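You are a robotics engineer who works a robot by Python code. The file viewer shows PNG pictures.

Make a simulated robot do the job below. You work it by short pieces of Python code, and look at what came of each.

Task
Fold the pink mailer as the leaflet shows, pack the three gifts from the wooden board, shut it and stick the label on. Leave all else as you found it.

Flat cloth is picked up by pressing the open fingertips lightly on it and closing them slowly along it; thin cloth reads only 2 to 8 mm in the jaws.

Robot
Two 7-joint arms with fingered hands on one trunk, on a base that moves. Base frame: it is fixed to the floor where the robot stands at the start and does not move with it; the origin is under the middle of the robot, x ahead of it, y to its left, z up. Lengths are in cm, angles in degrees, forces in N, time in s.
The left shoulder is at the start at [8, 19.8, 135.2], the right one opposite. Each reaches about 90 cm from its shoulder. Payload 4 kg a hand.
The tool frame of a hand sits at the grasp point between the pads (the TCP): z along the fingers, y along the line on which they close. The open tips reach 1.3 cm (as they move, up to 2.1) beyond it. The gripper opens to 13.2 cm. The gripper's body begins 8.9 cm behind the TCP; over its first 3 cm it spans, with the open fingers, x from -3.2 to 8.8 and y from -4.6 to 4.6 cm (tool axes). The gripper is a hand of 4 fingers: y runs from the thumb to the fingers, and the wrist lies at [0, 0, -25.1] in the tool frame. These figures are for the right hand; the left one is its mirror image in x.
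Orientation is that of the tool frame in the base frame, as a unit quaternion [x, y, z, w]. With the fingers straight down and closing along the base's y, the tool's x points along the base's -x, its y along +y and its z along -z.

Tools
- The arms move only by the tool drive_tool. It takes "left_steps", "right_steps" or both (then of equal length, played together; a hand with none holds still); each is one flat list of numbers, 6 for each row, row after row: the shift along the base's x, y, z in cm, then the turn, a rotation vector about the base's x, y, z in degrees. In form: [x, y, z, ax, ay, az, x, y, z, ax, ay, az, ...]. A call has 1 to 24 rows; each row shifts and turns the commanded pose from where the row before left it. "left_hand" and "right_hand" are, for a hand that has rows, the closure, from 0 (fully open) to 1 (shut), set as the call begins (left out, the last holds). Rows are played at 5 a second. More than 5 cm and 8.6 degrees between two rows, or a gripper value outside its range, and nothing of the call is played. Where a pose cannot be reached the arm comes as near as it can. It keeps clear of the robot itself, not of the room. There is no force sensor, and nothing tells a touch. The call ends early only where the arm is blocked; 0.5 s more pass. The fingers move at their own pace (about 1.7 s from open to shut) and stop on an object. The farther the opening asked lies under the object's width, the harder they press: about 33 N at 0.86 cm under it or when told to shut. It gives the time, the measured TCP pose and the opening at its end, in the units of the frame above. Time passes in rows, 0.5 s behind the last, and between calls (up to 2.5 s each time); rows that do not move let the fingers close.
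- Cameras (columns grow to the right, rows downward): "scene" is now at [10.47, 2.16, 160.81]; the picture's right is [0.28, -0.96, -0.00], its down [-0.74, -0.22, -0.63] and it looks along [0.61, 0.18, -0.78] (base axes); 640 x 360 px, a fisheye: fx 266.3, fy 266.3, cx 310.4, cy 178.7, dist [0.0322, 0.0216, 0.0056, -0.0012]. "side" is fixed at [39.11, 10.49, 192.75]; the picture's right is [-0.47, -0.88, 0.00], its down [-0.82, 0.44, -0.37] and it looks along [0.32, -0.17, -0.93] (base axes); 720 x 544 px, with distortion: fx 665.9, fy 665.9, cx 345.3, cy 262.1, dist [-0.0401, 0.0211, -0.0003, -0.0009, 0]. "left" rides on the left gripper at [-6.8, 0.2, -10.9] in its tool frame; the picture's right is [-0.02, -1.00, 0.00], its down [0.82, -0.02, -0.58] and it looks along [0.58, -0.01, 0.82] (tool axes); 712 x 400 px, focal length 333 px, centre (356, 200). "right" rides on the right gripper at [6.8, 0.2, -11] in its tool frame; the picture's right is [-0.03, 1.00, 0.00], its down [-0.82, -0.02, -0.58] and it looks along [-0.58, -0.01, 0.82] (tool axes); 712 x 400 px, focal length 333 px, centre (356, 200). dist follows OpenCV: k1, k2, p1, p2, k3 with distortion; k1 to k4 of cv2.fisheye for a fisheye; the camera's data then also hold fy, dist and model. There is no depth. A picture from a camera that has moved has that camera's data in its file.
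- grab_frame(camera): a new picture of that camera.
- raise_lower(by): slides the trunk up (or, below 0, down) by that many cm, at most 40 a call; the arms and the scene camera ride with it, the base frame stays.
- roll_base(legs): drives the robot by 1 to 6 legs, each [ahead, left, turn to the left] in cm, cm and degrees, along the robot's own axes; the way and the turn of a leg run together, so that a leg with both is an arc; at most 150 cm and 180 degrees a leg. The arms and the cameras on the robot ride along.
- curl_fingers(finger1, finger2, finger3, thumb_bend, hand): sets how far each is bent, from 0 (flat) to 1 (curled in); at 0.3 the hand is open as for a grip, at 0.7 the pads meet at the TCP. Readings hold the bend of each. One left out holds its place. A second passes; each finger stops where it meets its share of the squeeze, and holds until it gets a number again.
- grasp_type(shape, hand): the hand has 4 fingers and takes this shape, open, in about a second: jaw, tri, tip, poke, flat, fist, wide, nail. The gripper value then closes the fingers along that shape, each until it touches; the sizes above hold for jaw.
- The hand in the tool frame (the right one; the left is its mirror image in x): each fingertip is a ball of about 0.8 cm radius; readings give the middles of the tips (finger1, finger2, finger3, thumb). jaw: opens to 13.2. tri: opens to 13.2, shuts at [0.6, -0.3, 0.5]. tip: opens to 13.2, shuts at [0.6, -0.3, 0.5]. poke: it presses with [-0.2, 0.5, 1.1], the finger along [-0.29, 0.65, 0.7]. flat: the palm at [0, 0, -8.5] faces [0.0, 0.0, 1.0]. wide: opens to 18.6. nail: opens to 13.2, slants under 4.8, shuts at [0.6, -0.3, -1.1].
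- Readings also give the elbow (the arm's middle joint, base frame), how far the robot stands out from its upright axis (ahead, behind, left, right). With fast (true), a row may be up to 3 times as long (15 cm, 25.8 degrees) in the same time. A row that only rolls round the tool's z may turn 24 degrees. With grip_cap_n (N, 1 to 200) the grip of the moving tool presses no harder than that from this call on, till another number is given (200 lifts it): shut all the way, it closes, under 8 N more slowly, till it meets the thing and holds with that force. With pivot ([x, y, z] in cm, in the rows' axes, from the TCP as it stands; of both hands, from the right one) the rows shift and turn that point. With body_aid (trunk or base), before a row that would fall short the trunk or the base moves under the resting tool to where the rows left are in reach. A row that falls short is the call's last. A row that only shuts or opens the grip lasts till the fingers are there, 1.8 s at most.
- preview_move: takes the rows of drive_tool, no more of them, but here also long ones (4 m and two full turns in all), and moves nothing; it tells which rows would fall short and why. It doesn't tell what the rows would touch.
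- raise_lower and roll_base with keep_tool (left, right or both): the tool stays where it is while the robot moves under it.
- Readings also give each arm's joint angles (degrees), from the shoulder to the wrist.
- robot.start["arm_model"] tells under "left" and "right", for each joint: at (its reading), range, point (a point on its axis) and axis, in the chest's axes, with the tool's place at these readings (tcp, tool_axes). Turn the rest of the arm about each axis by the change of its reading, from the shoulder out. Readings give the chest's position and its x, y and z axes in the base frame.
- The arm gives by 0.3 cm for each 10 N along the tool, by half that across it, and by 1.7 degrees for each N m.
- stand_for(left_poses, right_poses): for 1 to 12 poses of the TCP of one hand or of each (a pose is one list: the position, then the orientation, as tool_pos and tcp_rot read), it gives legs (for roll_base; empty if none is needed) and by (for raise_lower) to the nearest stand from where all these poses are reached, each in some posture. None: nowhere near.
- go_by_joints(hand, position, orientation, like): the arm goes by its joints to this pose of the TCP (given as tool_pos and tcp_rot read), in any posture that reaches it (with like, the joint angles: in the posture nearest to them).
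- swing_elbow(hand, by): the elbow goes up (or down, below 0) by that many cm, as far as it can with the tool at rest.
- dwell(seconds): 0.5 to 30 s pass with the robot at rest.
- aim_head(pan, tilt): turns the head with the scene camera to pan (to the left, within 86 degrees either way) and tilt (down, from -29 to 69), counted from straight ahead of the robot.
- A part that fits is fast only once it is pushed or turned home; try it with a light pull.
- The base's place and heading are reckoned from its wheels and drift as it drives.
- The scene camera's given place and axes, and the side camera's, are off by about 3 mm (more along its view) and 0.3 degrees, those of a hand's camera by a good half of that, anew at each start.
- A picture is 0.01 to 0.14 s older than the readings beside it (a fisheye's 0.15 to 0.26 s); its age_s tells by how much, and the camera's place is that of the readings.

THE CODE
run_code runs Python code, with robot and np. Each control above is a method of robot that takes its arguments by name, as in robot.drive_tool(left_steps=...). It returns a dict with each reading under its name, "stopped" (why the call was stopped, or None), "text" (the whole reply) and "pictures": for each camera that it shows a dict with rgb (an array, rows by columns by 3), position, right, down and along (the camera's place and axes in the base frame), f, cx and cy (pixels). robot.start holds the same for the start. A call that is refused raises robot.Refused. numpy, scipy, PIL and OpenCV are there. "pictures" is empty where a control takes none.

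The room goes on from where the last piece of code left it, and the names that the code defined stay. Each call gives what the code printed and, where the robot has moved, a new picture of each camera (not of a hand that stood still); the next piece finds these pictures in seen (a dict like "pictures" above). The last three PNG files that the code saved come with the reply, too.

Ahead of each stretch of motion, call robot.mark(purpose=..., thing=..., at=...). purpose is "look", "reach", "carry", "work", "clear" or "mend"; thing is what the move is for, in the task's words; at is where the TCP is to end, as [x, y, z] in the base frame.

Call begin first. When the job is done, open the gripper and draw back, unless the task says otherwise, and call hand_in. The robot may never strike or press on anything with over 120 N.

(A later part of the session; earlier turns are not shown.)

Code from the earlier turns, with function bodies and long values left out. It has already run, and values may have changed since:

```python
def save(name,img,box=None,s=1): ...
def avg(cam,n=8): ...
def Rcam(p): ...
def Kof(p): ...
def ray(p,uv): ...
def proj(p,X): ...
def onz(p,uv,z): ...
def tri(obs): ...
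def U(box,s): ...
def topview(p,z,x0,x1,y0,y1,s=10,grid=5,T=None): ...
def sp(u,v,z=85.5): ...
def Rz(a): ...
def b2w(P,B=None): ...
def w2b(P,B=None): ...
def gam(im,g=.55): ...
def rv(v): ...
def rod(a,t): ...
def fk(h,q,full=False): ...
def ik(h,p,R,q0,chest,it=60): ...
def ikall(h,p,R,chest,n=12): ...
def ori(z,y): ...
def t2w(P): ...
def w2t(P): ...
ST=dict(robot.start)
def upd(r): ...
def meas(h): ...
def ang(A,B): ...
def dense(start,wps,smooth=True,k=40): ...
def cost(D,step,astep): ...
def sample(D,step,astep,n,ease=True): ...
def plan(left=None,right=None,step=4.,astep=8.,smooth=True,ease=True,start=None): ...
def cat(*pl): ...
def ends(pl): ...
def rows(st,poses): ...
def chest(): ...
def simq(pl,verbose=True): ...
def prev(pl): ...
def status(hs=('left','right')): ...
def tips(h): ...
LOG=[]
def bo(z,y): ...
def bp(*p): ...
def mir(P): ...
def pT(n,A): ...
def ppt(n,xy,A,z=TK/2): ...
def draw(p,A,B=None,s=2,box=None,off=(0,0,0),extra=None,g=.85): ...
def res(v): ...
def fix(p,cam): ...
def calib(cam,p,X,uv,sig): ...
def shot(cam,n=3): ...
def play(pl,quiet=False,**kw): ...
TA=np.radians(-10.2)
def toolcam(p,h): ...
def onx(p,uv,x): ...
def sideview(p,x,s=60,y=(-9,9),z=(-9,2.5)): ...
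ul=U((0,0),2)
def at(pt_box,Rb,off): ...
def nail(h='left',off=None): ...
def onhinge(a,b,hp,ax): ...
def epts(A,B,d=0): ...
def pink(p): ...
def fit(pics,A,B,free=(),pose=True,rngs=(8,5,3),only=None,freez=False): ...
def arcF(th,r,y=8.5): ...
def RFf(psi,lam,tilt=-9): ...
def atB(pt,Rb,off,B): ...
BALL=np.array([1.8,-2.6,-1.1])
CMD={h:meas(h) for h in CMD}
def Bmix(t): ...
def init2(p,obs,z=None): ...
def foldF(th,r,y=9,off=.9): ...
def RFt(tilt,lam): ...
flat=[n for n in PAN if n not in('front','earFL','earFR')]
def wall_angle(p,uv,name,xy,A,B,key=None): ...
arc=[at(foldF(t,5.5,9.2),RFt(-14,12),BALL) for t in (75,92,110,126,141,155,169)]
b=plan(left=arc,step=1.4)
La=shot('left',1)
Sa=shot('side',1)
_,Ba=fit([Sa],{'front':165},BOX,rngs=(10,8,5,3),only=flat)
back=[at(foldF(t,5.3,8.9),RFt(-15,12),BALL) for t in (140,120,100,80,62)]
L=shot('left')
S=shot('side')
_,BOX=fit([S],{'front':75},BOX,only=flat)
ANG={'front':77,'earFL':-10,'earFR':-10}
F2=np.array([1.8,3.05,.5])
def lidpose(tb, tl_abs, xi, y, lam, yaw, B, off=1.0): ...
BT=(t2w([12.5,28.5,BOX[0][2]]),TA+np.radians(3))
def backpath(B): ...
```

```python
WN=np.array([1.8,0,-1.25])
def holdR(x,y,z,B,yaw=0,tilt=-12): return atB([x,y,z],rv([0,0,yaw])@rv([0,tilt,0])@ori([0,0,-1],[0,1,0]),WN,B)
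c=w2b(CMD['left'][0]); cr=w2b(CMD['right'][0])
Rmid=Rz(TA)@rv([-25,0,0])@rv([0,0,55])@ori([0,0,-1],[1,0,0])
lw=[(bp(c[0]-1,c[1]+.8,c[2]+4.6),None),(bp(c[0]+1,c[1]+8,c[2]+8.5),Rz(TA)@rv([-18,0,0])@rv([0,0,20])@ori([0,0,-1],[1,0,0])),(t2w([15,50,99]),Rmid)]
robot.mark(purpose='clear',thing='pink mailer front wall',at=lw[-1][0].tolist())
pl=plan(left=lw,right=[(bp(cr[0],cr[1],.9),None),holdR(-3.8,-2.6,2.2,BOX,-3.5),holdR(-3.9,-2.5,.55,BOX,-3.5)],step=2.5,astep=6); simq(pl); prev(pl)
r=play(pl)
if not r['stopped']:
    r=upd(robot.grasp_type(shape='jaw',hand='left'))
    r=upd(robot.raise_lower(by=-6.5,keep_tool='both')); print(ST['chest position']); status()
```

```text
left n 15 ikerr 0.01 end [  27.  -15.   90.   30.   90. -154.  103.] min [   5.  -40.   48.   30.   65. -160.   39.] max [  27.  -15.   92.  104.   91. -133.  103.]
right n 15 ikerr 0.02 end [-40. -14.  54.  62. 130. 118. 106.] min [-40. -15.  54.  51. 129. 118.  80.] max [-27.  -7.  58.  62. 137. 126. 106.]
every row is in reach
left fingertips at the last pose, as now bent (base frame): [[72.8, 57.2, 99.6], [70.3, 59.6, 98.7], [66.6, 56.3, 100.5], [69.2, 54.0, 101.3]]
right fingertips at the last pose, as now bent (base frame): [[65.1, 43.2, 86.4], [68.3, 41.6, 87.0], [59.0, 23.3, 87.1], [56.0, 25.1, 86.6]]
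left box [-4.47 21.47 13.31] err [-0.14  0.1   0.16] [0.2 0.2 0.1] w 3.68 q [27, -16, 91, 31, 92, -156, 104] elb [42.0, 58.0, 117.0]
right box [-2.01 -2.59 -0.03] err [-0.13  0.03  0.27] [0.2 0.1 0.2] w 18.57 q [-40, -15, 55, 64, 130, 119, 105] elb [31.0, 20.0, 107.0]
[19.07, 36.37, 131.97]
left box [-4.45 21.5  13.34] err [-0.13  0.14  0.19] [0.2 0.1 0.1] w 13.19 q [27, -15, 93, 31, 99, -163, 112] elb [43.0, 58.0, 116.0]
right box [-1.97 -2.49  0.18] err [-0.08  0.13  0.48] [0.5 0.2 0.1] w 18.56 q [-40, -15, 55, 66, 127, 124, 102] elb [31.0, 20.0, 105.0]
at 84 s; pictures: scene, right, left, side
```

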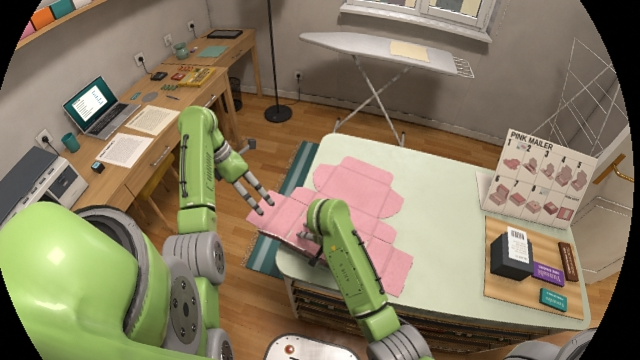

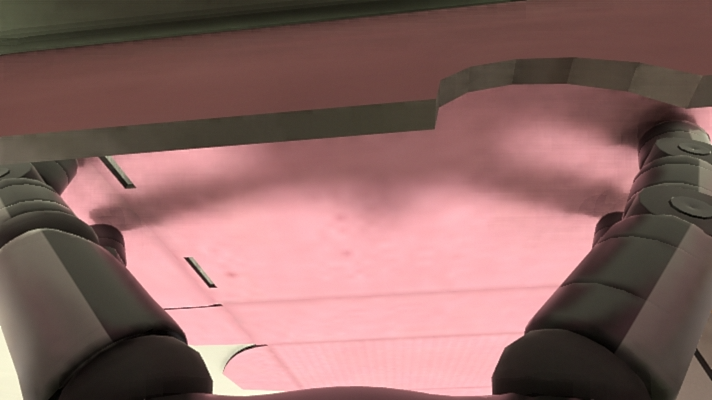

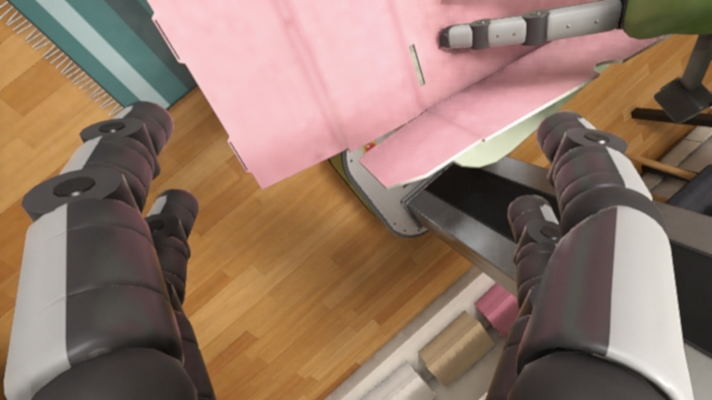

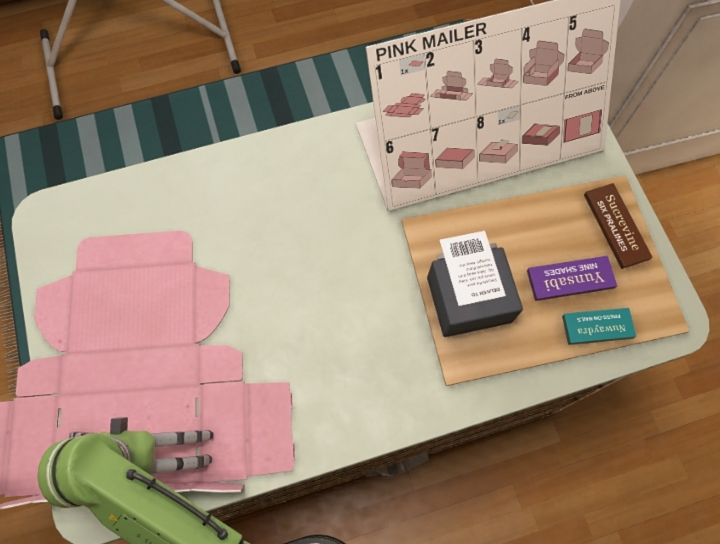

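```python
e=holdR(-4.3,-2.5,.5,BT,0)
lw=[lidpose(0,0,2.5,21.5,62,15,BT,-4.5)]
robot.mark(purpose='carry',thing='pink mailer',at=e[0].tolist())
pl=plan(left=lw,right=[e],step=2.2,astep=5); simq(pl); prev(pl)
r=play(pl,left_hand=.66)
S=shot('side'); _,BOX=fit([S],ANG,BT,rngs=(16,12,8,5,3),only=flat); print(w2t(BOX[0]),np.degrees(BOX[1]-TA)); status(); print(ST['left_fingertips'],ST['chest position'])
L=shot('left'); edge=t2w([[u,41.4,85.85] for u in range(6,60,2)])
save('a.png',draw(L,ANG,extra=edge)); save('b.png',draw(S,ANG,s=3,box=(0,180,380,544)))
```

```text
left n 14 ikerr 0.00 end [  33.   36.   30.   12.  100. -120.  114.] min [  27.  -12.   30.   12.   99. -162.  112.] max [  33.   36.   90.   30.  100. -120.  116.]
right n 14 ikerr 0.00 end [-40. -21.  57.  70. 132. 119.  85.] min [-40. -21.  55.  66. 127. 119.  85.] max [-40. -15.  57.  70. 132. 123. 101.]
every row is in reach
left fingertips at the last pose, as now bent (base frame): [[86.1, 57.4, 86.8], [82.6, 56.9, 86.8], [83.5, 50.0, 99.8], [87.1, 50.5, 99.8]]
right fingertips at the last pose, as now bent (base frame): [[60.1, 43.7, 86.4], [63.6, 43.3, 87.0], [61.0, 23.1, 87.1], [57.5, 23.6, 86.4]]
left box [10.27 25.44  7.59] err [-0.17  0.17  0.06] [ 0.1  0.1 -0.3] w 4.47 q [33, 35, 32, 11, 100, -121, 114] elb [55.0, 65.0, 115.0]
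right box [-3.42 -3.02  0.08] err [-0.01  0.16  0.43] [ 0.2  0.1 -0.7] w 18.53 q [-40, -22, 59, 69, 132, 120, 85] elb [29.0, 19.0, 105.0]
fit n [136] med 0.29 dpose [ 1.42 -0.26  0.  ] -12.03 {}
[13.92776003 28.31297074 85.85017043] -9.027053881320787
left box [12.5  24.63  7.59] err [-0.16  0.18  0.06] [ 0.1  0.1 -0.3] w 4.47 q [33, 35, 32, 11, 100, -121, 114] elb [55.0, 65.0, 115.0]
right box [-3.15 -2.8   0.08] err [-0.    0.16  0.43] [ 0.2  0.1 -0.7] w 18.53 q [-40, -22, 59, 69, 132, 120, 85] elb [29.0, 19.0, 105.0]
[[-1.81, 3.03, 0.4], [1.79, 3.04, 0.48], [1.79, -2.99, 0.48], [-1.8, -2.97, 0.5]] [19.16, 36.34, 131.9]
at 87 s; pictures: scene, right, left, side, a.png, b.png
```

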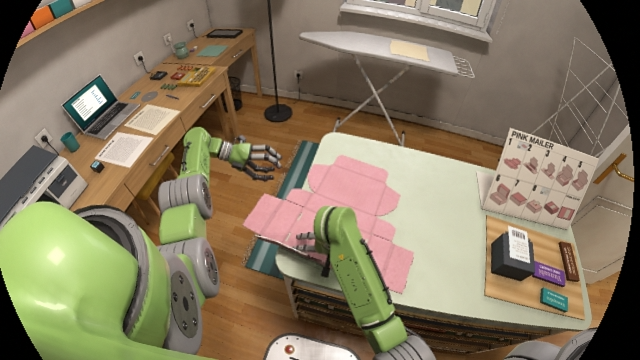

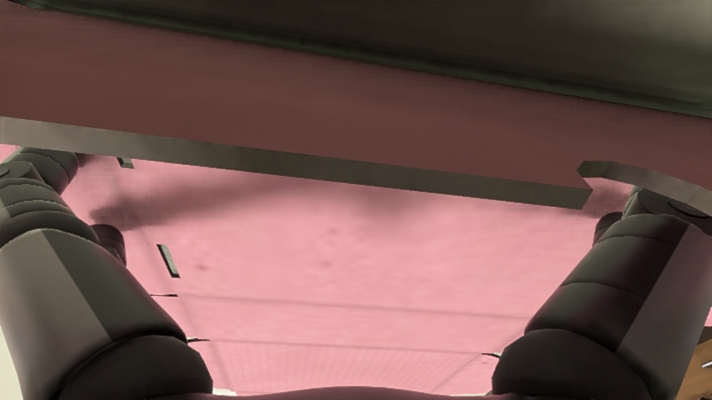

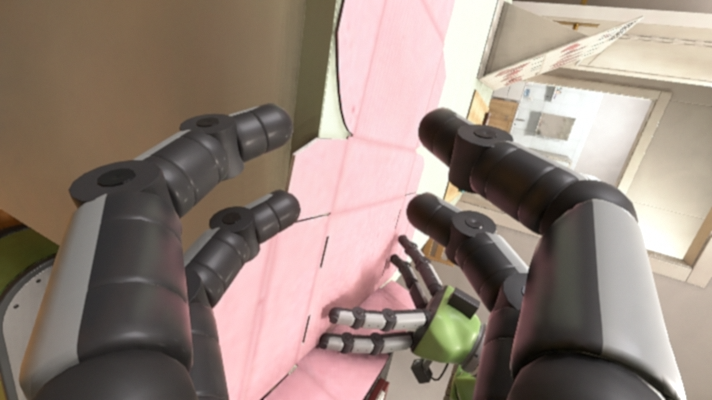

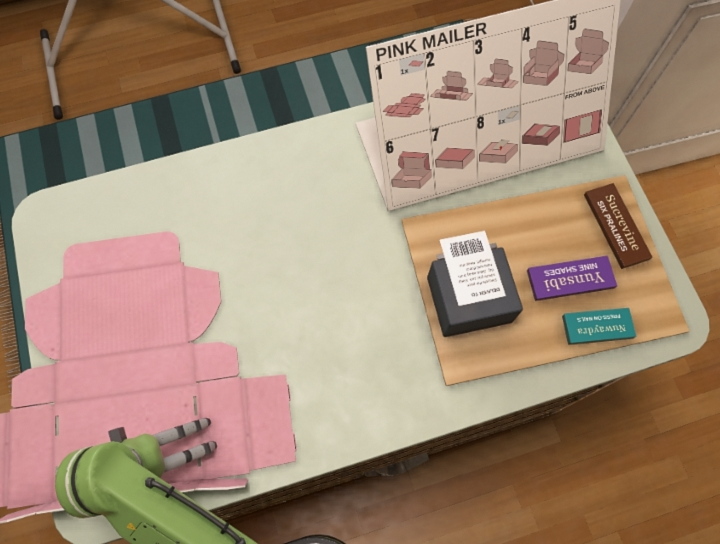

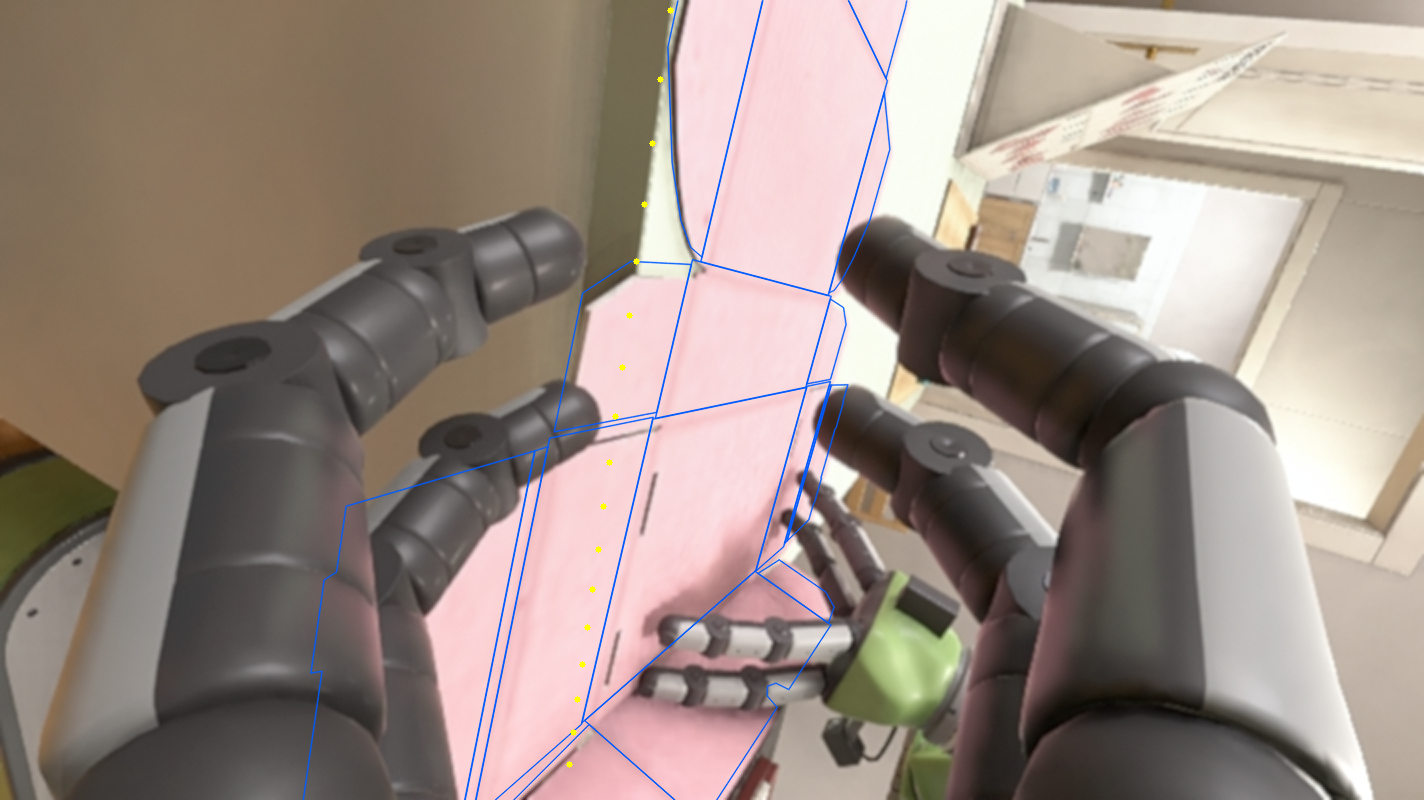

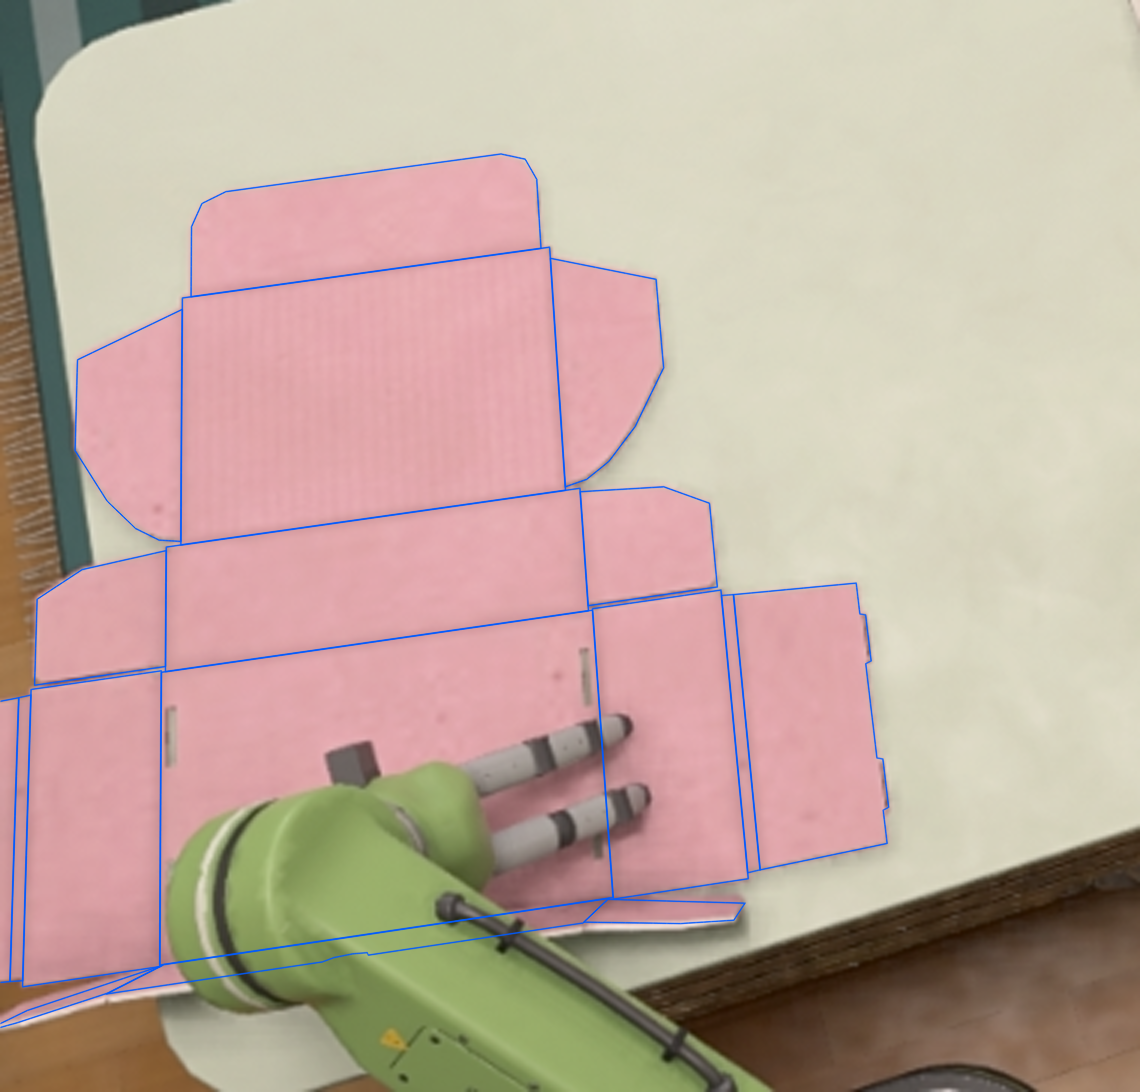

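```python
print(w2b(tips('right')).round(2))
p,R=CMD['right']; piv=p+R@np.array([1.8,-10.15,-1.25])
def about(pose,piv,Rm): return (piv+Rm@(pose[0]-piv),Rm@pose[1])
xax=Rz(BOX[1])@np.array([1.,0,0])
w1=about(CMD['right'],piv,rv(xax*1.6)@rv([0,0,2])); w2=about(w1,piv,rv([0,0,9]))
robot.mark(purpose='carry',thing='pink mailer',at=w2[0].tolist())
r=play(plan(right=[w1,w2],step=.5,astep=2.2))
Bg=(about((BOX[0],np.eye(3)),piv,rv([0,0,10]))[0],BOX[1]+np.radians(10)); Bg[0][2]=BOX[0][2]
S=shot('side'); _,BOX=fit([S],ANG,Bg,rngs=(16,12,8,5,3),only=flat); print(w2t(BOX[0]),np.degrees(BOX[1]-TA)); status(); print(w2b(tips('right')).round(2))
L=shot('left'); edge=t2w([[u,41.4,85.85] for u in range(6,60,2)])
save('a.png',draw(L,ANG,extra=edge)); save('b.png',draw(S,ANG,s=3,box=(0,180,380,544)))
```

```text
[[ -7.14   6.89   1.15]
 [ -3.67   7.44   1.66]
 [  0.32 -12.5    1.66]
 [ -3.3  -13.14   1.  ]]
right box [-4.98 -3.1   0.26] err [0.14 0.06 0.32] [-0.2 -0.3 -0.2] w 18.57 q [-40, -27, 60, 74, 136, 118, 76] elb [28.0, 18.0, 105.0]
fit n [118] med 0.2 dpose [-0.22 -0.12  0.  ] 0.97 {}
[11.43378017 28.8740281  85.85017536] 1.945271770696457
left box [19.55 21.21  7.61] err [-0.01  0.26  0.08] [ 0.1  0.1 -0.3] w 4.47 q [33, 35, 32, 11, 100, -121, 114] elb [55.0, 65.0, 115.0]
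right box [-3.01 -2.74  0.26] err [0.15 0.03 0.32] [-0.3 -0.2 -0.2] w 18.57 q [-40, -27, 60, 74, 136, 118, 76] elb [28.0, 18.0, 105.0]
[[ -7.03   6.7    1.2 ]
 [ -3.64   7.46   2.02]
 [  0.54 -12.44   1.68]
 [ -2.96 -13.04   1.02]]
at 89 s; pictures: scene, right, side, a.png, b.png
```

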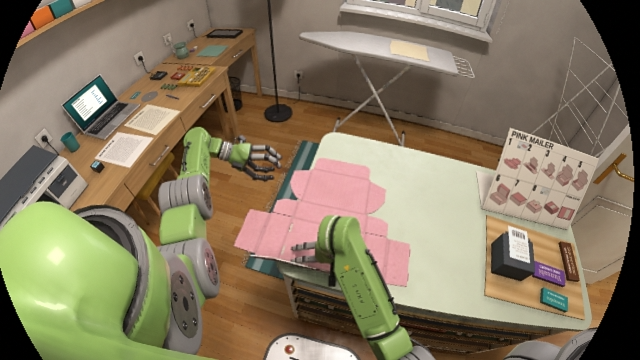

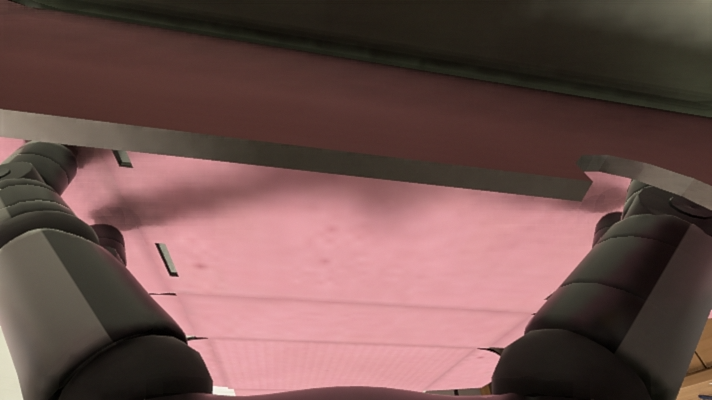

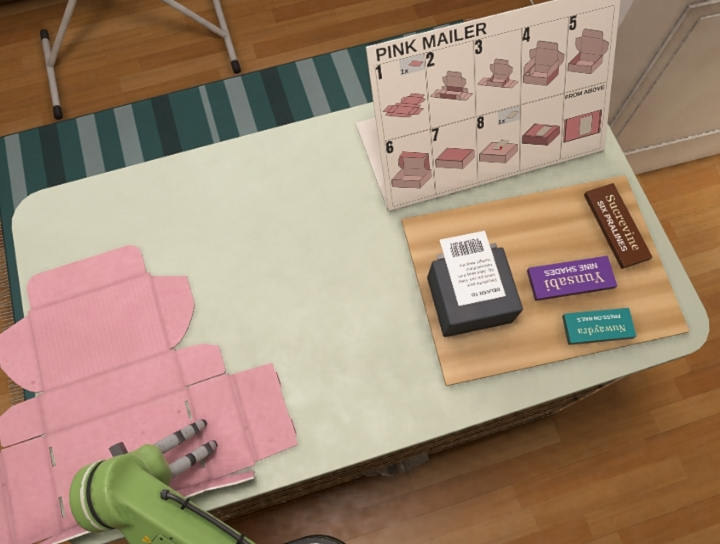

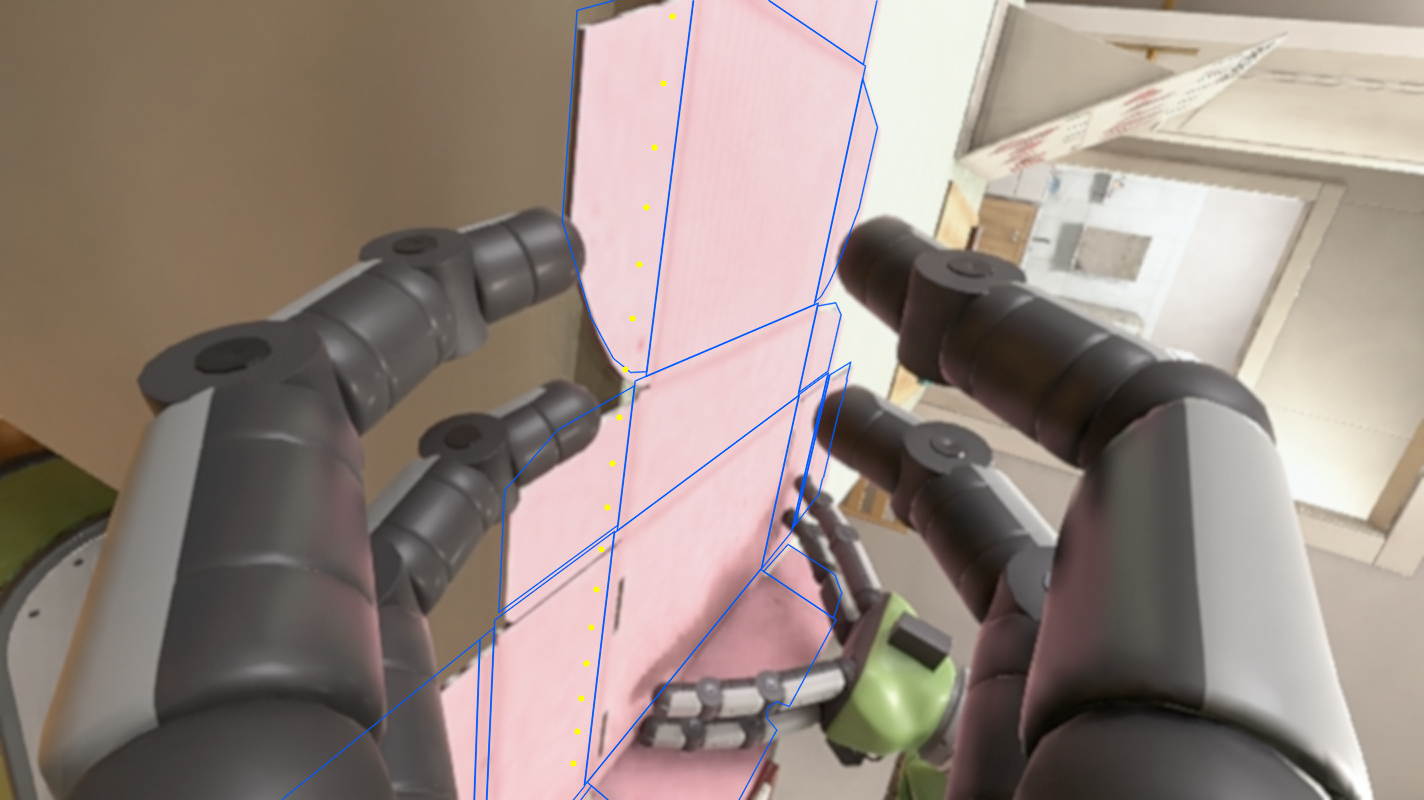

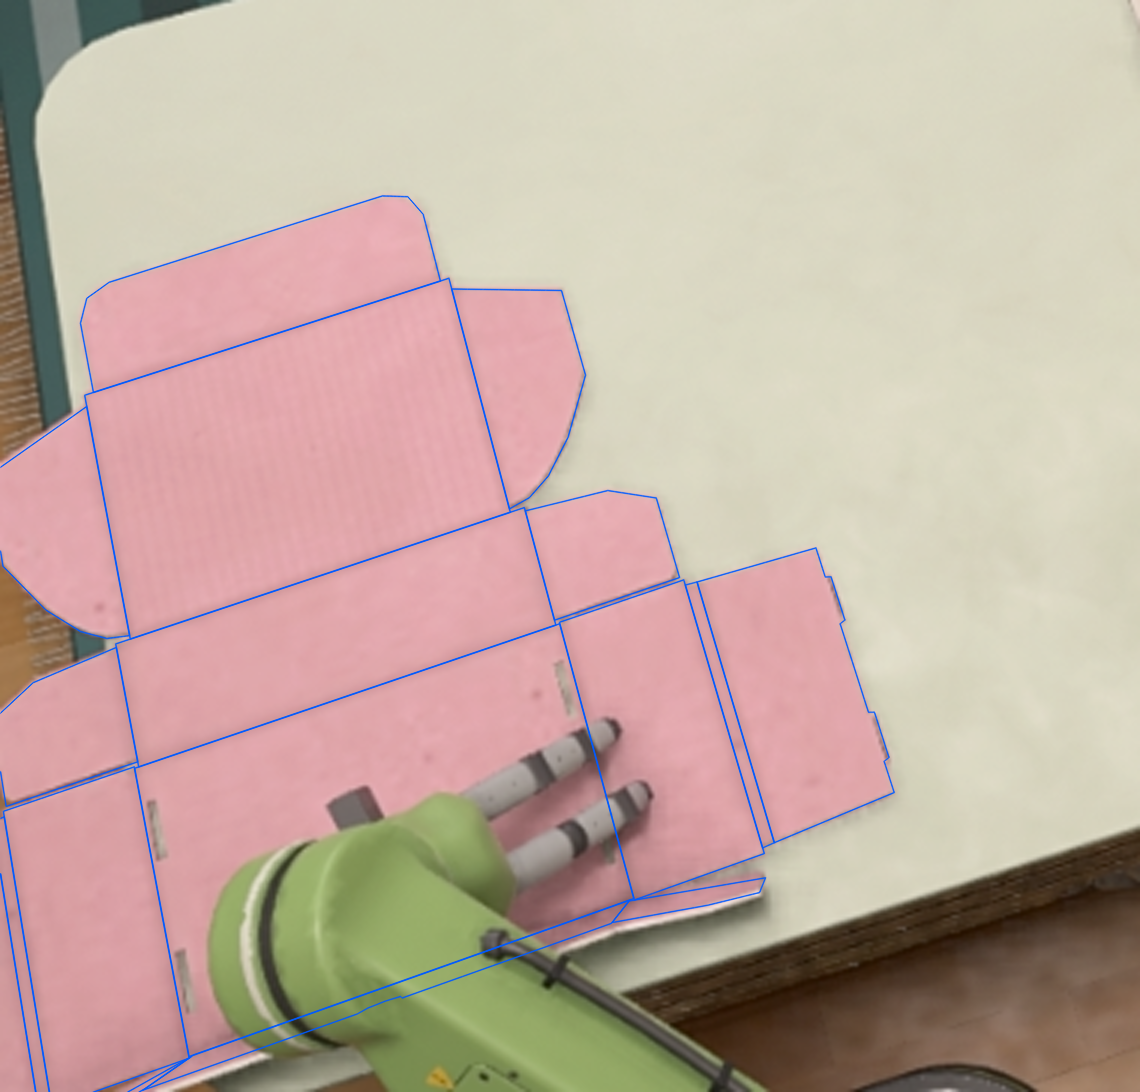

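```python
cr=w2b(CMD['right'][0])
e=holdR(-4.0,-2.5,-.3,BOX,0,-10)
robot.mark(purpose='reach',thing='pink mailer',at=e[0].tolist())
BP=backpath(BOX)
pl=plan(right=[(bp(cr[0]+.3,cr[1],1.1),None),holdR(-4.0,-2.5,1.9,BOX,0,-10),e],left=[lidpose(0,0,3.3,19,68,15,BOX,1.5)],step=1.3,astep=4); simq(pl); prev(pl)
r=play(pl); print(w2b(tips('right')).round(2)); print(w2b(tips('left')).round(2))
L=shot('left'); S=shot('side'); _,BOX=fit([S],ANG,BOX,only=flat)
save('a.png',draw(L,ANG,extra=edge))
```

```text
left n 7 ikerr 0.59 end [  32.   62.  -15.   14.   99. -111.   94.] min [  32.   36.  -15.   11.   99. -120.   94.] max [  33.   62.   30.   19.  100. -111.  112.]
right n 7 ikerr 0.02 end [-41. -21.  57.  68. 133. 120.  87.] min [-41. -27.  57.  68. 131. 118.  75.] max [-40. -21.  62.  74. 136. 124.  87.]
left hand would fall short: row 6 (row 6: the arm is stretched; short by 0.6 cm and 1.0 degrees; the last pose is in reach with the trunk moved by -15.0 cm; with body_aid the robot looks for a place from which the rows are in reach)
left fingertips at the last pose, as now bent (base frame): [[86.2, 52.9, 84.6], [82.7, 52.5, 84.6], [82.9, 50.2, 90.2], [86.5, 50.6, 90.2]]
right fingertips at the last pose, as now bent (base frame): [[59.5, 44.2, 85.5], [63.1, 43.8, 86.1], [60.1, 23.6, 86.2], [56.6, 24.2, 85.6]]
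left box [19.54 19.26  2.75] err [-0.08  0.45  1.13] [ 1.1  0.5 -0. ] w 4.47 q [32, 55, -3, 13, 100, -114, 99] elb [57.0, 65.0, 115.0]
right box [-2.1  -2.29 -0.02] err [-0.09  0.21  1.2 ] [0.5 0.  0.1] w 18.59 q [-41, -21, 59, 69, 132, 123, 85] elb [29.0, 19.0, 105.0]
[[ -4.06   7.9    1.02]
 [ -0.58   7.85   1.54]
 [ -0.53 -12.49   1.47]
 [ -4.21 -12.44   1.03]]
[[21.06 20.52 -0.2 ]
 [17.61 19.52 -0.23]
 [18.24 17.23  5.32]
 [21.71 18.15  5.28]]
fit n [117] med 0.18 dpose [-0.05 -0.    0.  ] 0.17 {}
at 91 s; pictures: scene, right, left, side, a.png
```

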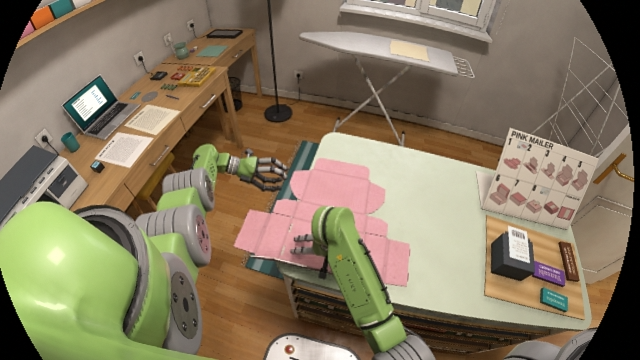

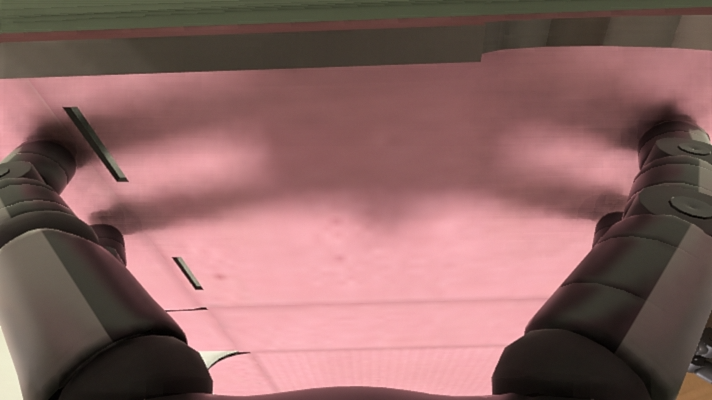

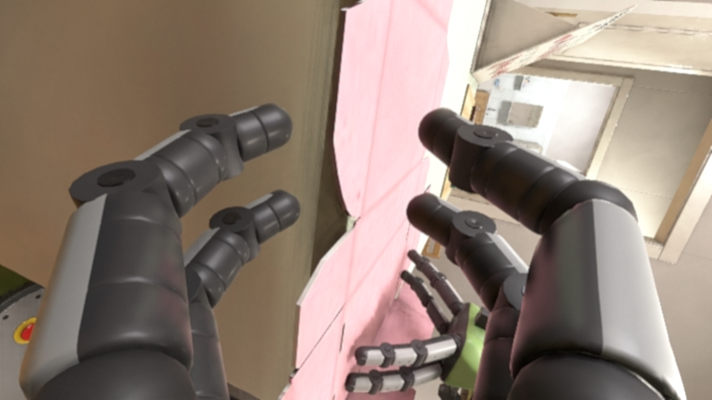

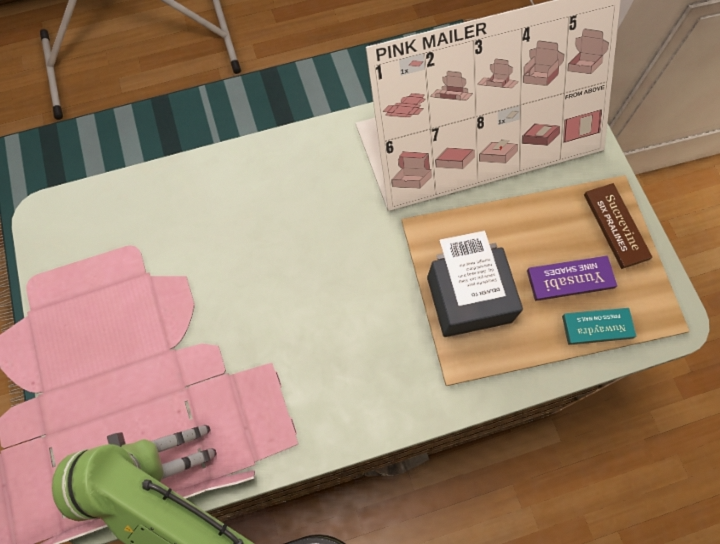

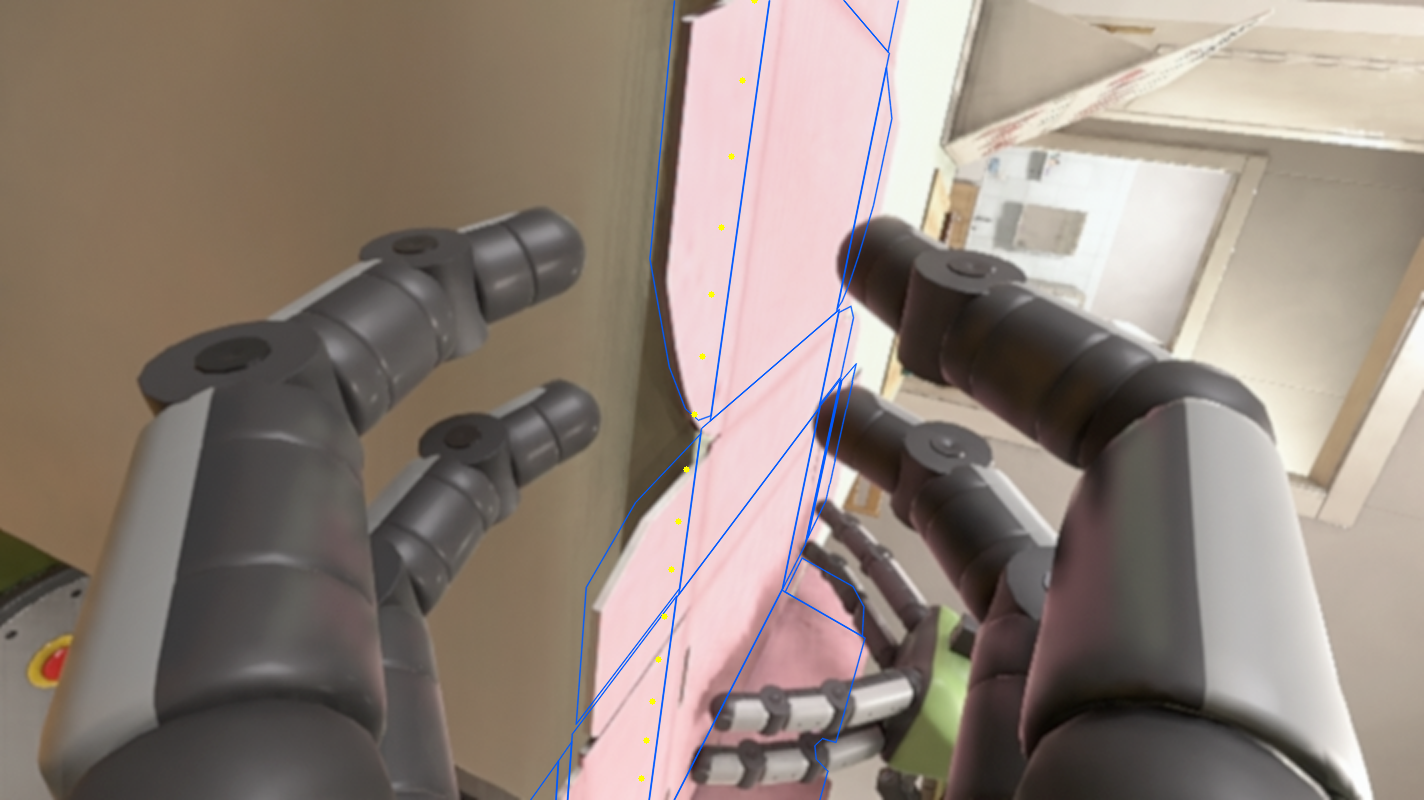

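```python
import re, ast
print(LOG[-1][-400:])
def cmdtips(h):
    t=robot.preview_move(**{h+'_steps':[0]*6})['text']; m=re.search(h+r' fingertips.*?: (\[\[.*\]\])',t); return np.array(ast.literal_eval(m.group(1))),t
T,t=cmdtips('left'); print(t); print(w2b(T).round(2)); print(w2b(CMD['left'][0]+np.array(ST['left_fingertips'])@CMD['left'][1].T).round(2))
```

```text
ints allow a turn about the tool's z of: [270.0, -70.0]
right joints allow a turn about the tool's z of: [90.0, -270.0]
trunk travel left (down, up): [-73.0, 11.0]
robot x, y, heading: [18.71, 36.4, -10.2]
stands out: [67.4, 27.5, 54.8, 31.9]
chest position: [19.07, 36.42, 131.93]
chest axes: [[0.9843, -0.1762, -0.0012], [0.1762, 0.9843, -0.001], [0.0014, 0.0008, 1.0]]
head pan, tilt: [16.3, 50.8]
every row is in reach
left fingertips at the last pose, as now bent (base frame): [[86.2, 53.2, 85.5], [82.6, 52.8, 85.5], [82.9, 50.4, 91.0], [86.5, 50.9, 91.0]]
[[21.2  20.37 -0.35]
 [17.7  19.47 -0.35]
 [18.33 17.13  5.15]
 [21.82 18.13  5.15]]
[[21.28 19.95 -1.34]
 [17.82 18.96 -1.38]
 [18.4  16.78  4.21]
 [21.87 17.69  4.18]]
at 91 s; pictures: scene, side
```

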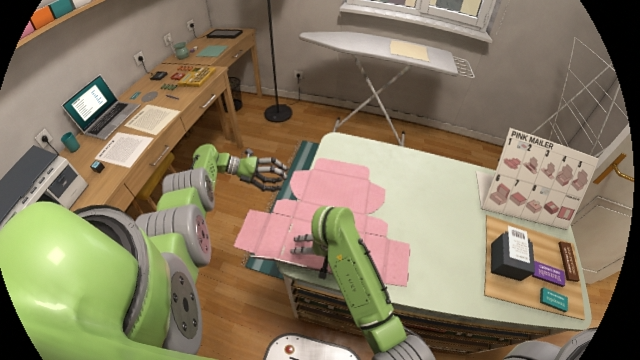

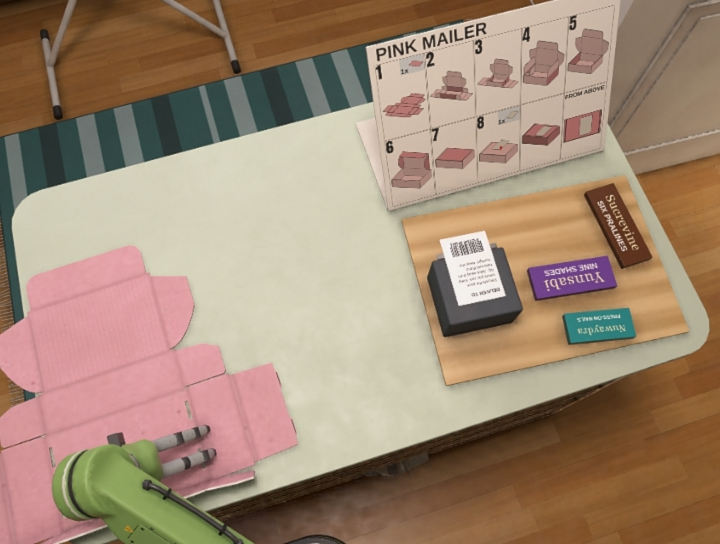

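```python
print([l for l in LOG[-1].split('\n') if 'short' in l or 'row' in l])
def cmdoff(h):
    T,_=cmdtips(h); return (T-(CMD[h][0]+np.array(ST[h+'_fingertips'])@CMD[h][1].T)).mean(0)
print(cmdoff('right').round(2))
CMD['left']=meas('left'); d=cmdoff('left'); print(d.round(2)); CMD['left']=(CMD['left'][0]+d,CMD['left'][1])
def backpath(B):
    return [lidpose(0,0,3.4,17.5,68,21,B,1.1),lidpose(0,0,3.5,13.4,68,20,B,1.1),lidpose(15,17,3.5,13.1,68,17,B),lidpose(30,33,3.2,9.6,72,12,B),lidpose(50,56,3.1,9.0,76,7,B),lidpose(70,78,3.1,9,78,2,B),
      lidpose(90,93,3.0,9,80,-3,B),lidpose(108,98,2.7,9,80,-6,B),lidpose(124,100,2.4,9,80,-8,B),lidpose(138,100,2.1,9,80,-8,B)]
BP=backpath(BOX)
a=plan(left=BP[:2],step=1.5,astep=4); b=plan(left=BP[2:7],step=1.6,astep=7,start=ends(a)); c=plan(left=BP[7:],step=1,start=ends(b))
prev(a); prev(cat(a,b,c)); simq(cat(a,b,c))
```

```text
['left hand out of reach, approached as far as the arm can: row 6 (row 6: the arm is stretched; short by 0.4 cm and 0.0 degrees)']
[-0.01  0.13  0.58]
[-0.01 -0.02 -0.14]
every row is in reach
left fingertips at the last pose, as now bent (base frame): [[85.5, 47.5, 84.9], [82.0, 46.8, 84.9], [82.4, 44.6, 90.5], [85.9, 45.3, 90.5]]
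every row is in reach
left fingertips at the last pose, as now bent (base frame): [[65.9, 44.1, 96.3], [66.6, 44.5, 92.8], [60.7, 44.3, 91.6], [60.0, 44.0, 95.1]]
left n 30 ikerr 0.02 end [  36.  -26.   62.   43.  137. -144.   33.] min [  26.  -26.    4.    5.  100. -144.   33.] max [  36.   51.   63.   44.  138. -104.  100.]
at 91 s; pictures: scene, side
```

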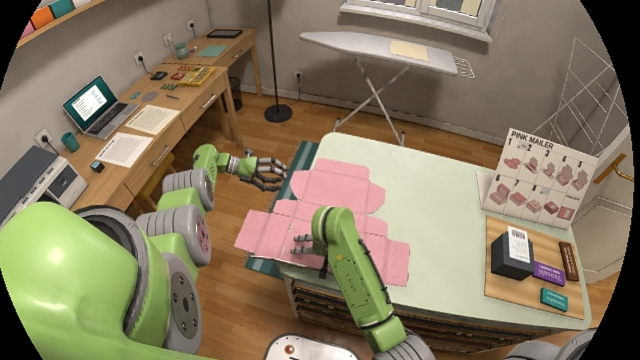

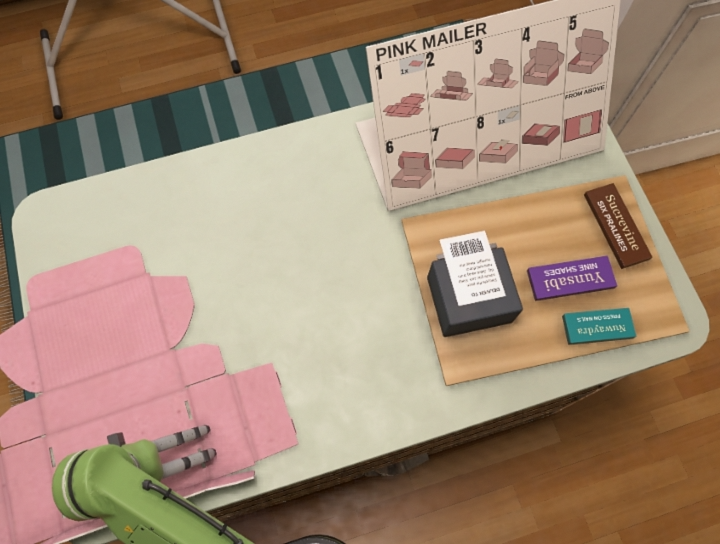

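```python
def sync(h):
    p,R=meas(h)
    if ang(R,CMD[h][1])>1.5: CMD[h]=(CMD[h][0],R)
    CMD[h]=(CMD[h][0]+cmdoff(h),CMD[h][1])
def play(pl,quiet=False,**kw):
    n=len(next(iter(pl.values()))); k=int(np.ceil(n/24)); b=np.linspace(0,n,k+1).round().astype(int); bad=False
    for i in range(k):
        a={h+'_steps':rows(CMD[h],ps[b[i]:b[i+1]]) for h,ps in pl.items()}
        r=upd(robot.drive_tool(**a,**kw)); LOG.append(r['text'])
        for h,ps in pl.items(): CMD[h]=ps[b[i+1]-1]
        msg=[l for l in r['text'].split('\n') if 'row' in l]
        if r['stopped'] or msg:
            print('!!',msg); bad=True
            for h in CMD:
                if h in pl or r['stopped']: CMD[h]=meas(h); sync(h)
            break
    r['bad']=bad
    if not quiet: status(pl.keys())
    return r
def ok(pl):
    n=len(next(iter(pl.values()))); idx=np.unique(np.linspace(0,n-1,min(n,24)).round().astype(int))
    t=robot.preview_move(**{h+'_steps':rows(CMD[h],[ps[i] for i in idx]) for h,ps in pl.items()})['text']
    if not t.startswith('every row'): print('PREVIEW:',t[:500]); return False
    return True
def go(pl,**kw):
    assert ok(pl); r=play(pl,**kw); assert not r['bad']; return r
sync('right')
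a=plan(left=BP[:2],right=[holdR(-4.0,-2.5,-.3,BOX,0,-10)],step=1.5,astep=4)
robot.mark(purpose='reach',thing='pink mailer back wall',at=BP[1][0].tolist())
go(a); La=shot('left',1)
robot.mark(purpose='work',thing='pink mailer back wall',at=BP[-1][0].tolist())
go(plan(left=BP[2:7],step=1.6,astep=7)); status(['right'])
L=shot('left'); S=shot('side'); C=shot('scene')
A2={**ANG,'back':90,'lid':5}
save('a.png',draw(L,A2)); save('b.png',draw(S,A2,s=3,box=(0,180,380,544)))
```

```text
left box [19.8  13.43  2.03] err [-0.02  0.05  0.01] [ 0.  -0.5  0.2] w 4.47 q [27, 25, 26, 22, 102, -107, 107] elb [52.0, 61.0, 110.0]
right box [-2.02 -2.33 -0.24] err [-0.01  0.17  0.98] [-0.4  0.1 -0.2] w 18.6 q [-41, -20, 58, 68, 131, 122, 86] elb [30.0, 19.0, 105.0]
left box [ 5.14  9.16 11.69] err [-0.04  0.29  0.03] [ 0.  -0.3  0. ] w 4.43 q [32, -7, 39, 55, 142, -141, 48] elb [40.0, 58.0, 103.0]
right box [-1.94 -2.03 -0.17] err [0.07 0.47 1.05] [ 0.4  0.1 -0.4] w 18.59 q [-41, -20, 58, 68, 132, 122, 86] elb [30.0, 19.0, 105.0]
at 96 s; pictures: scene, left, side, a.png, b.png
```

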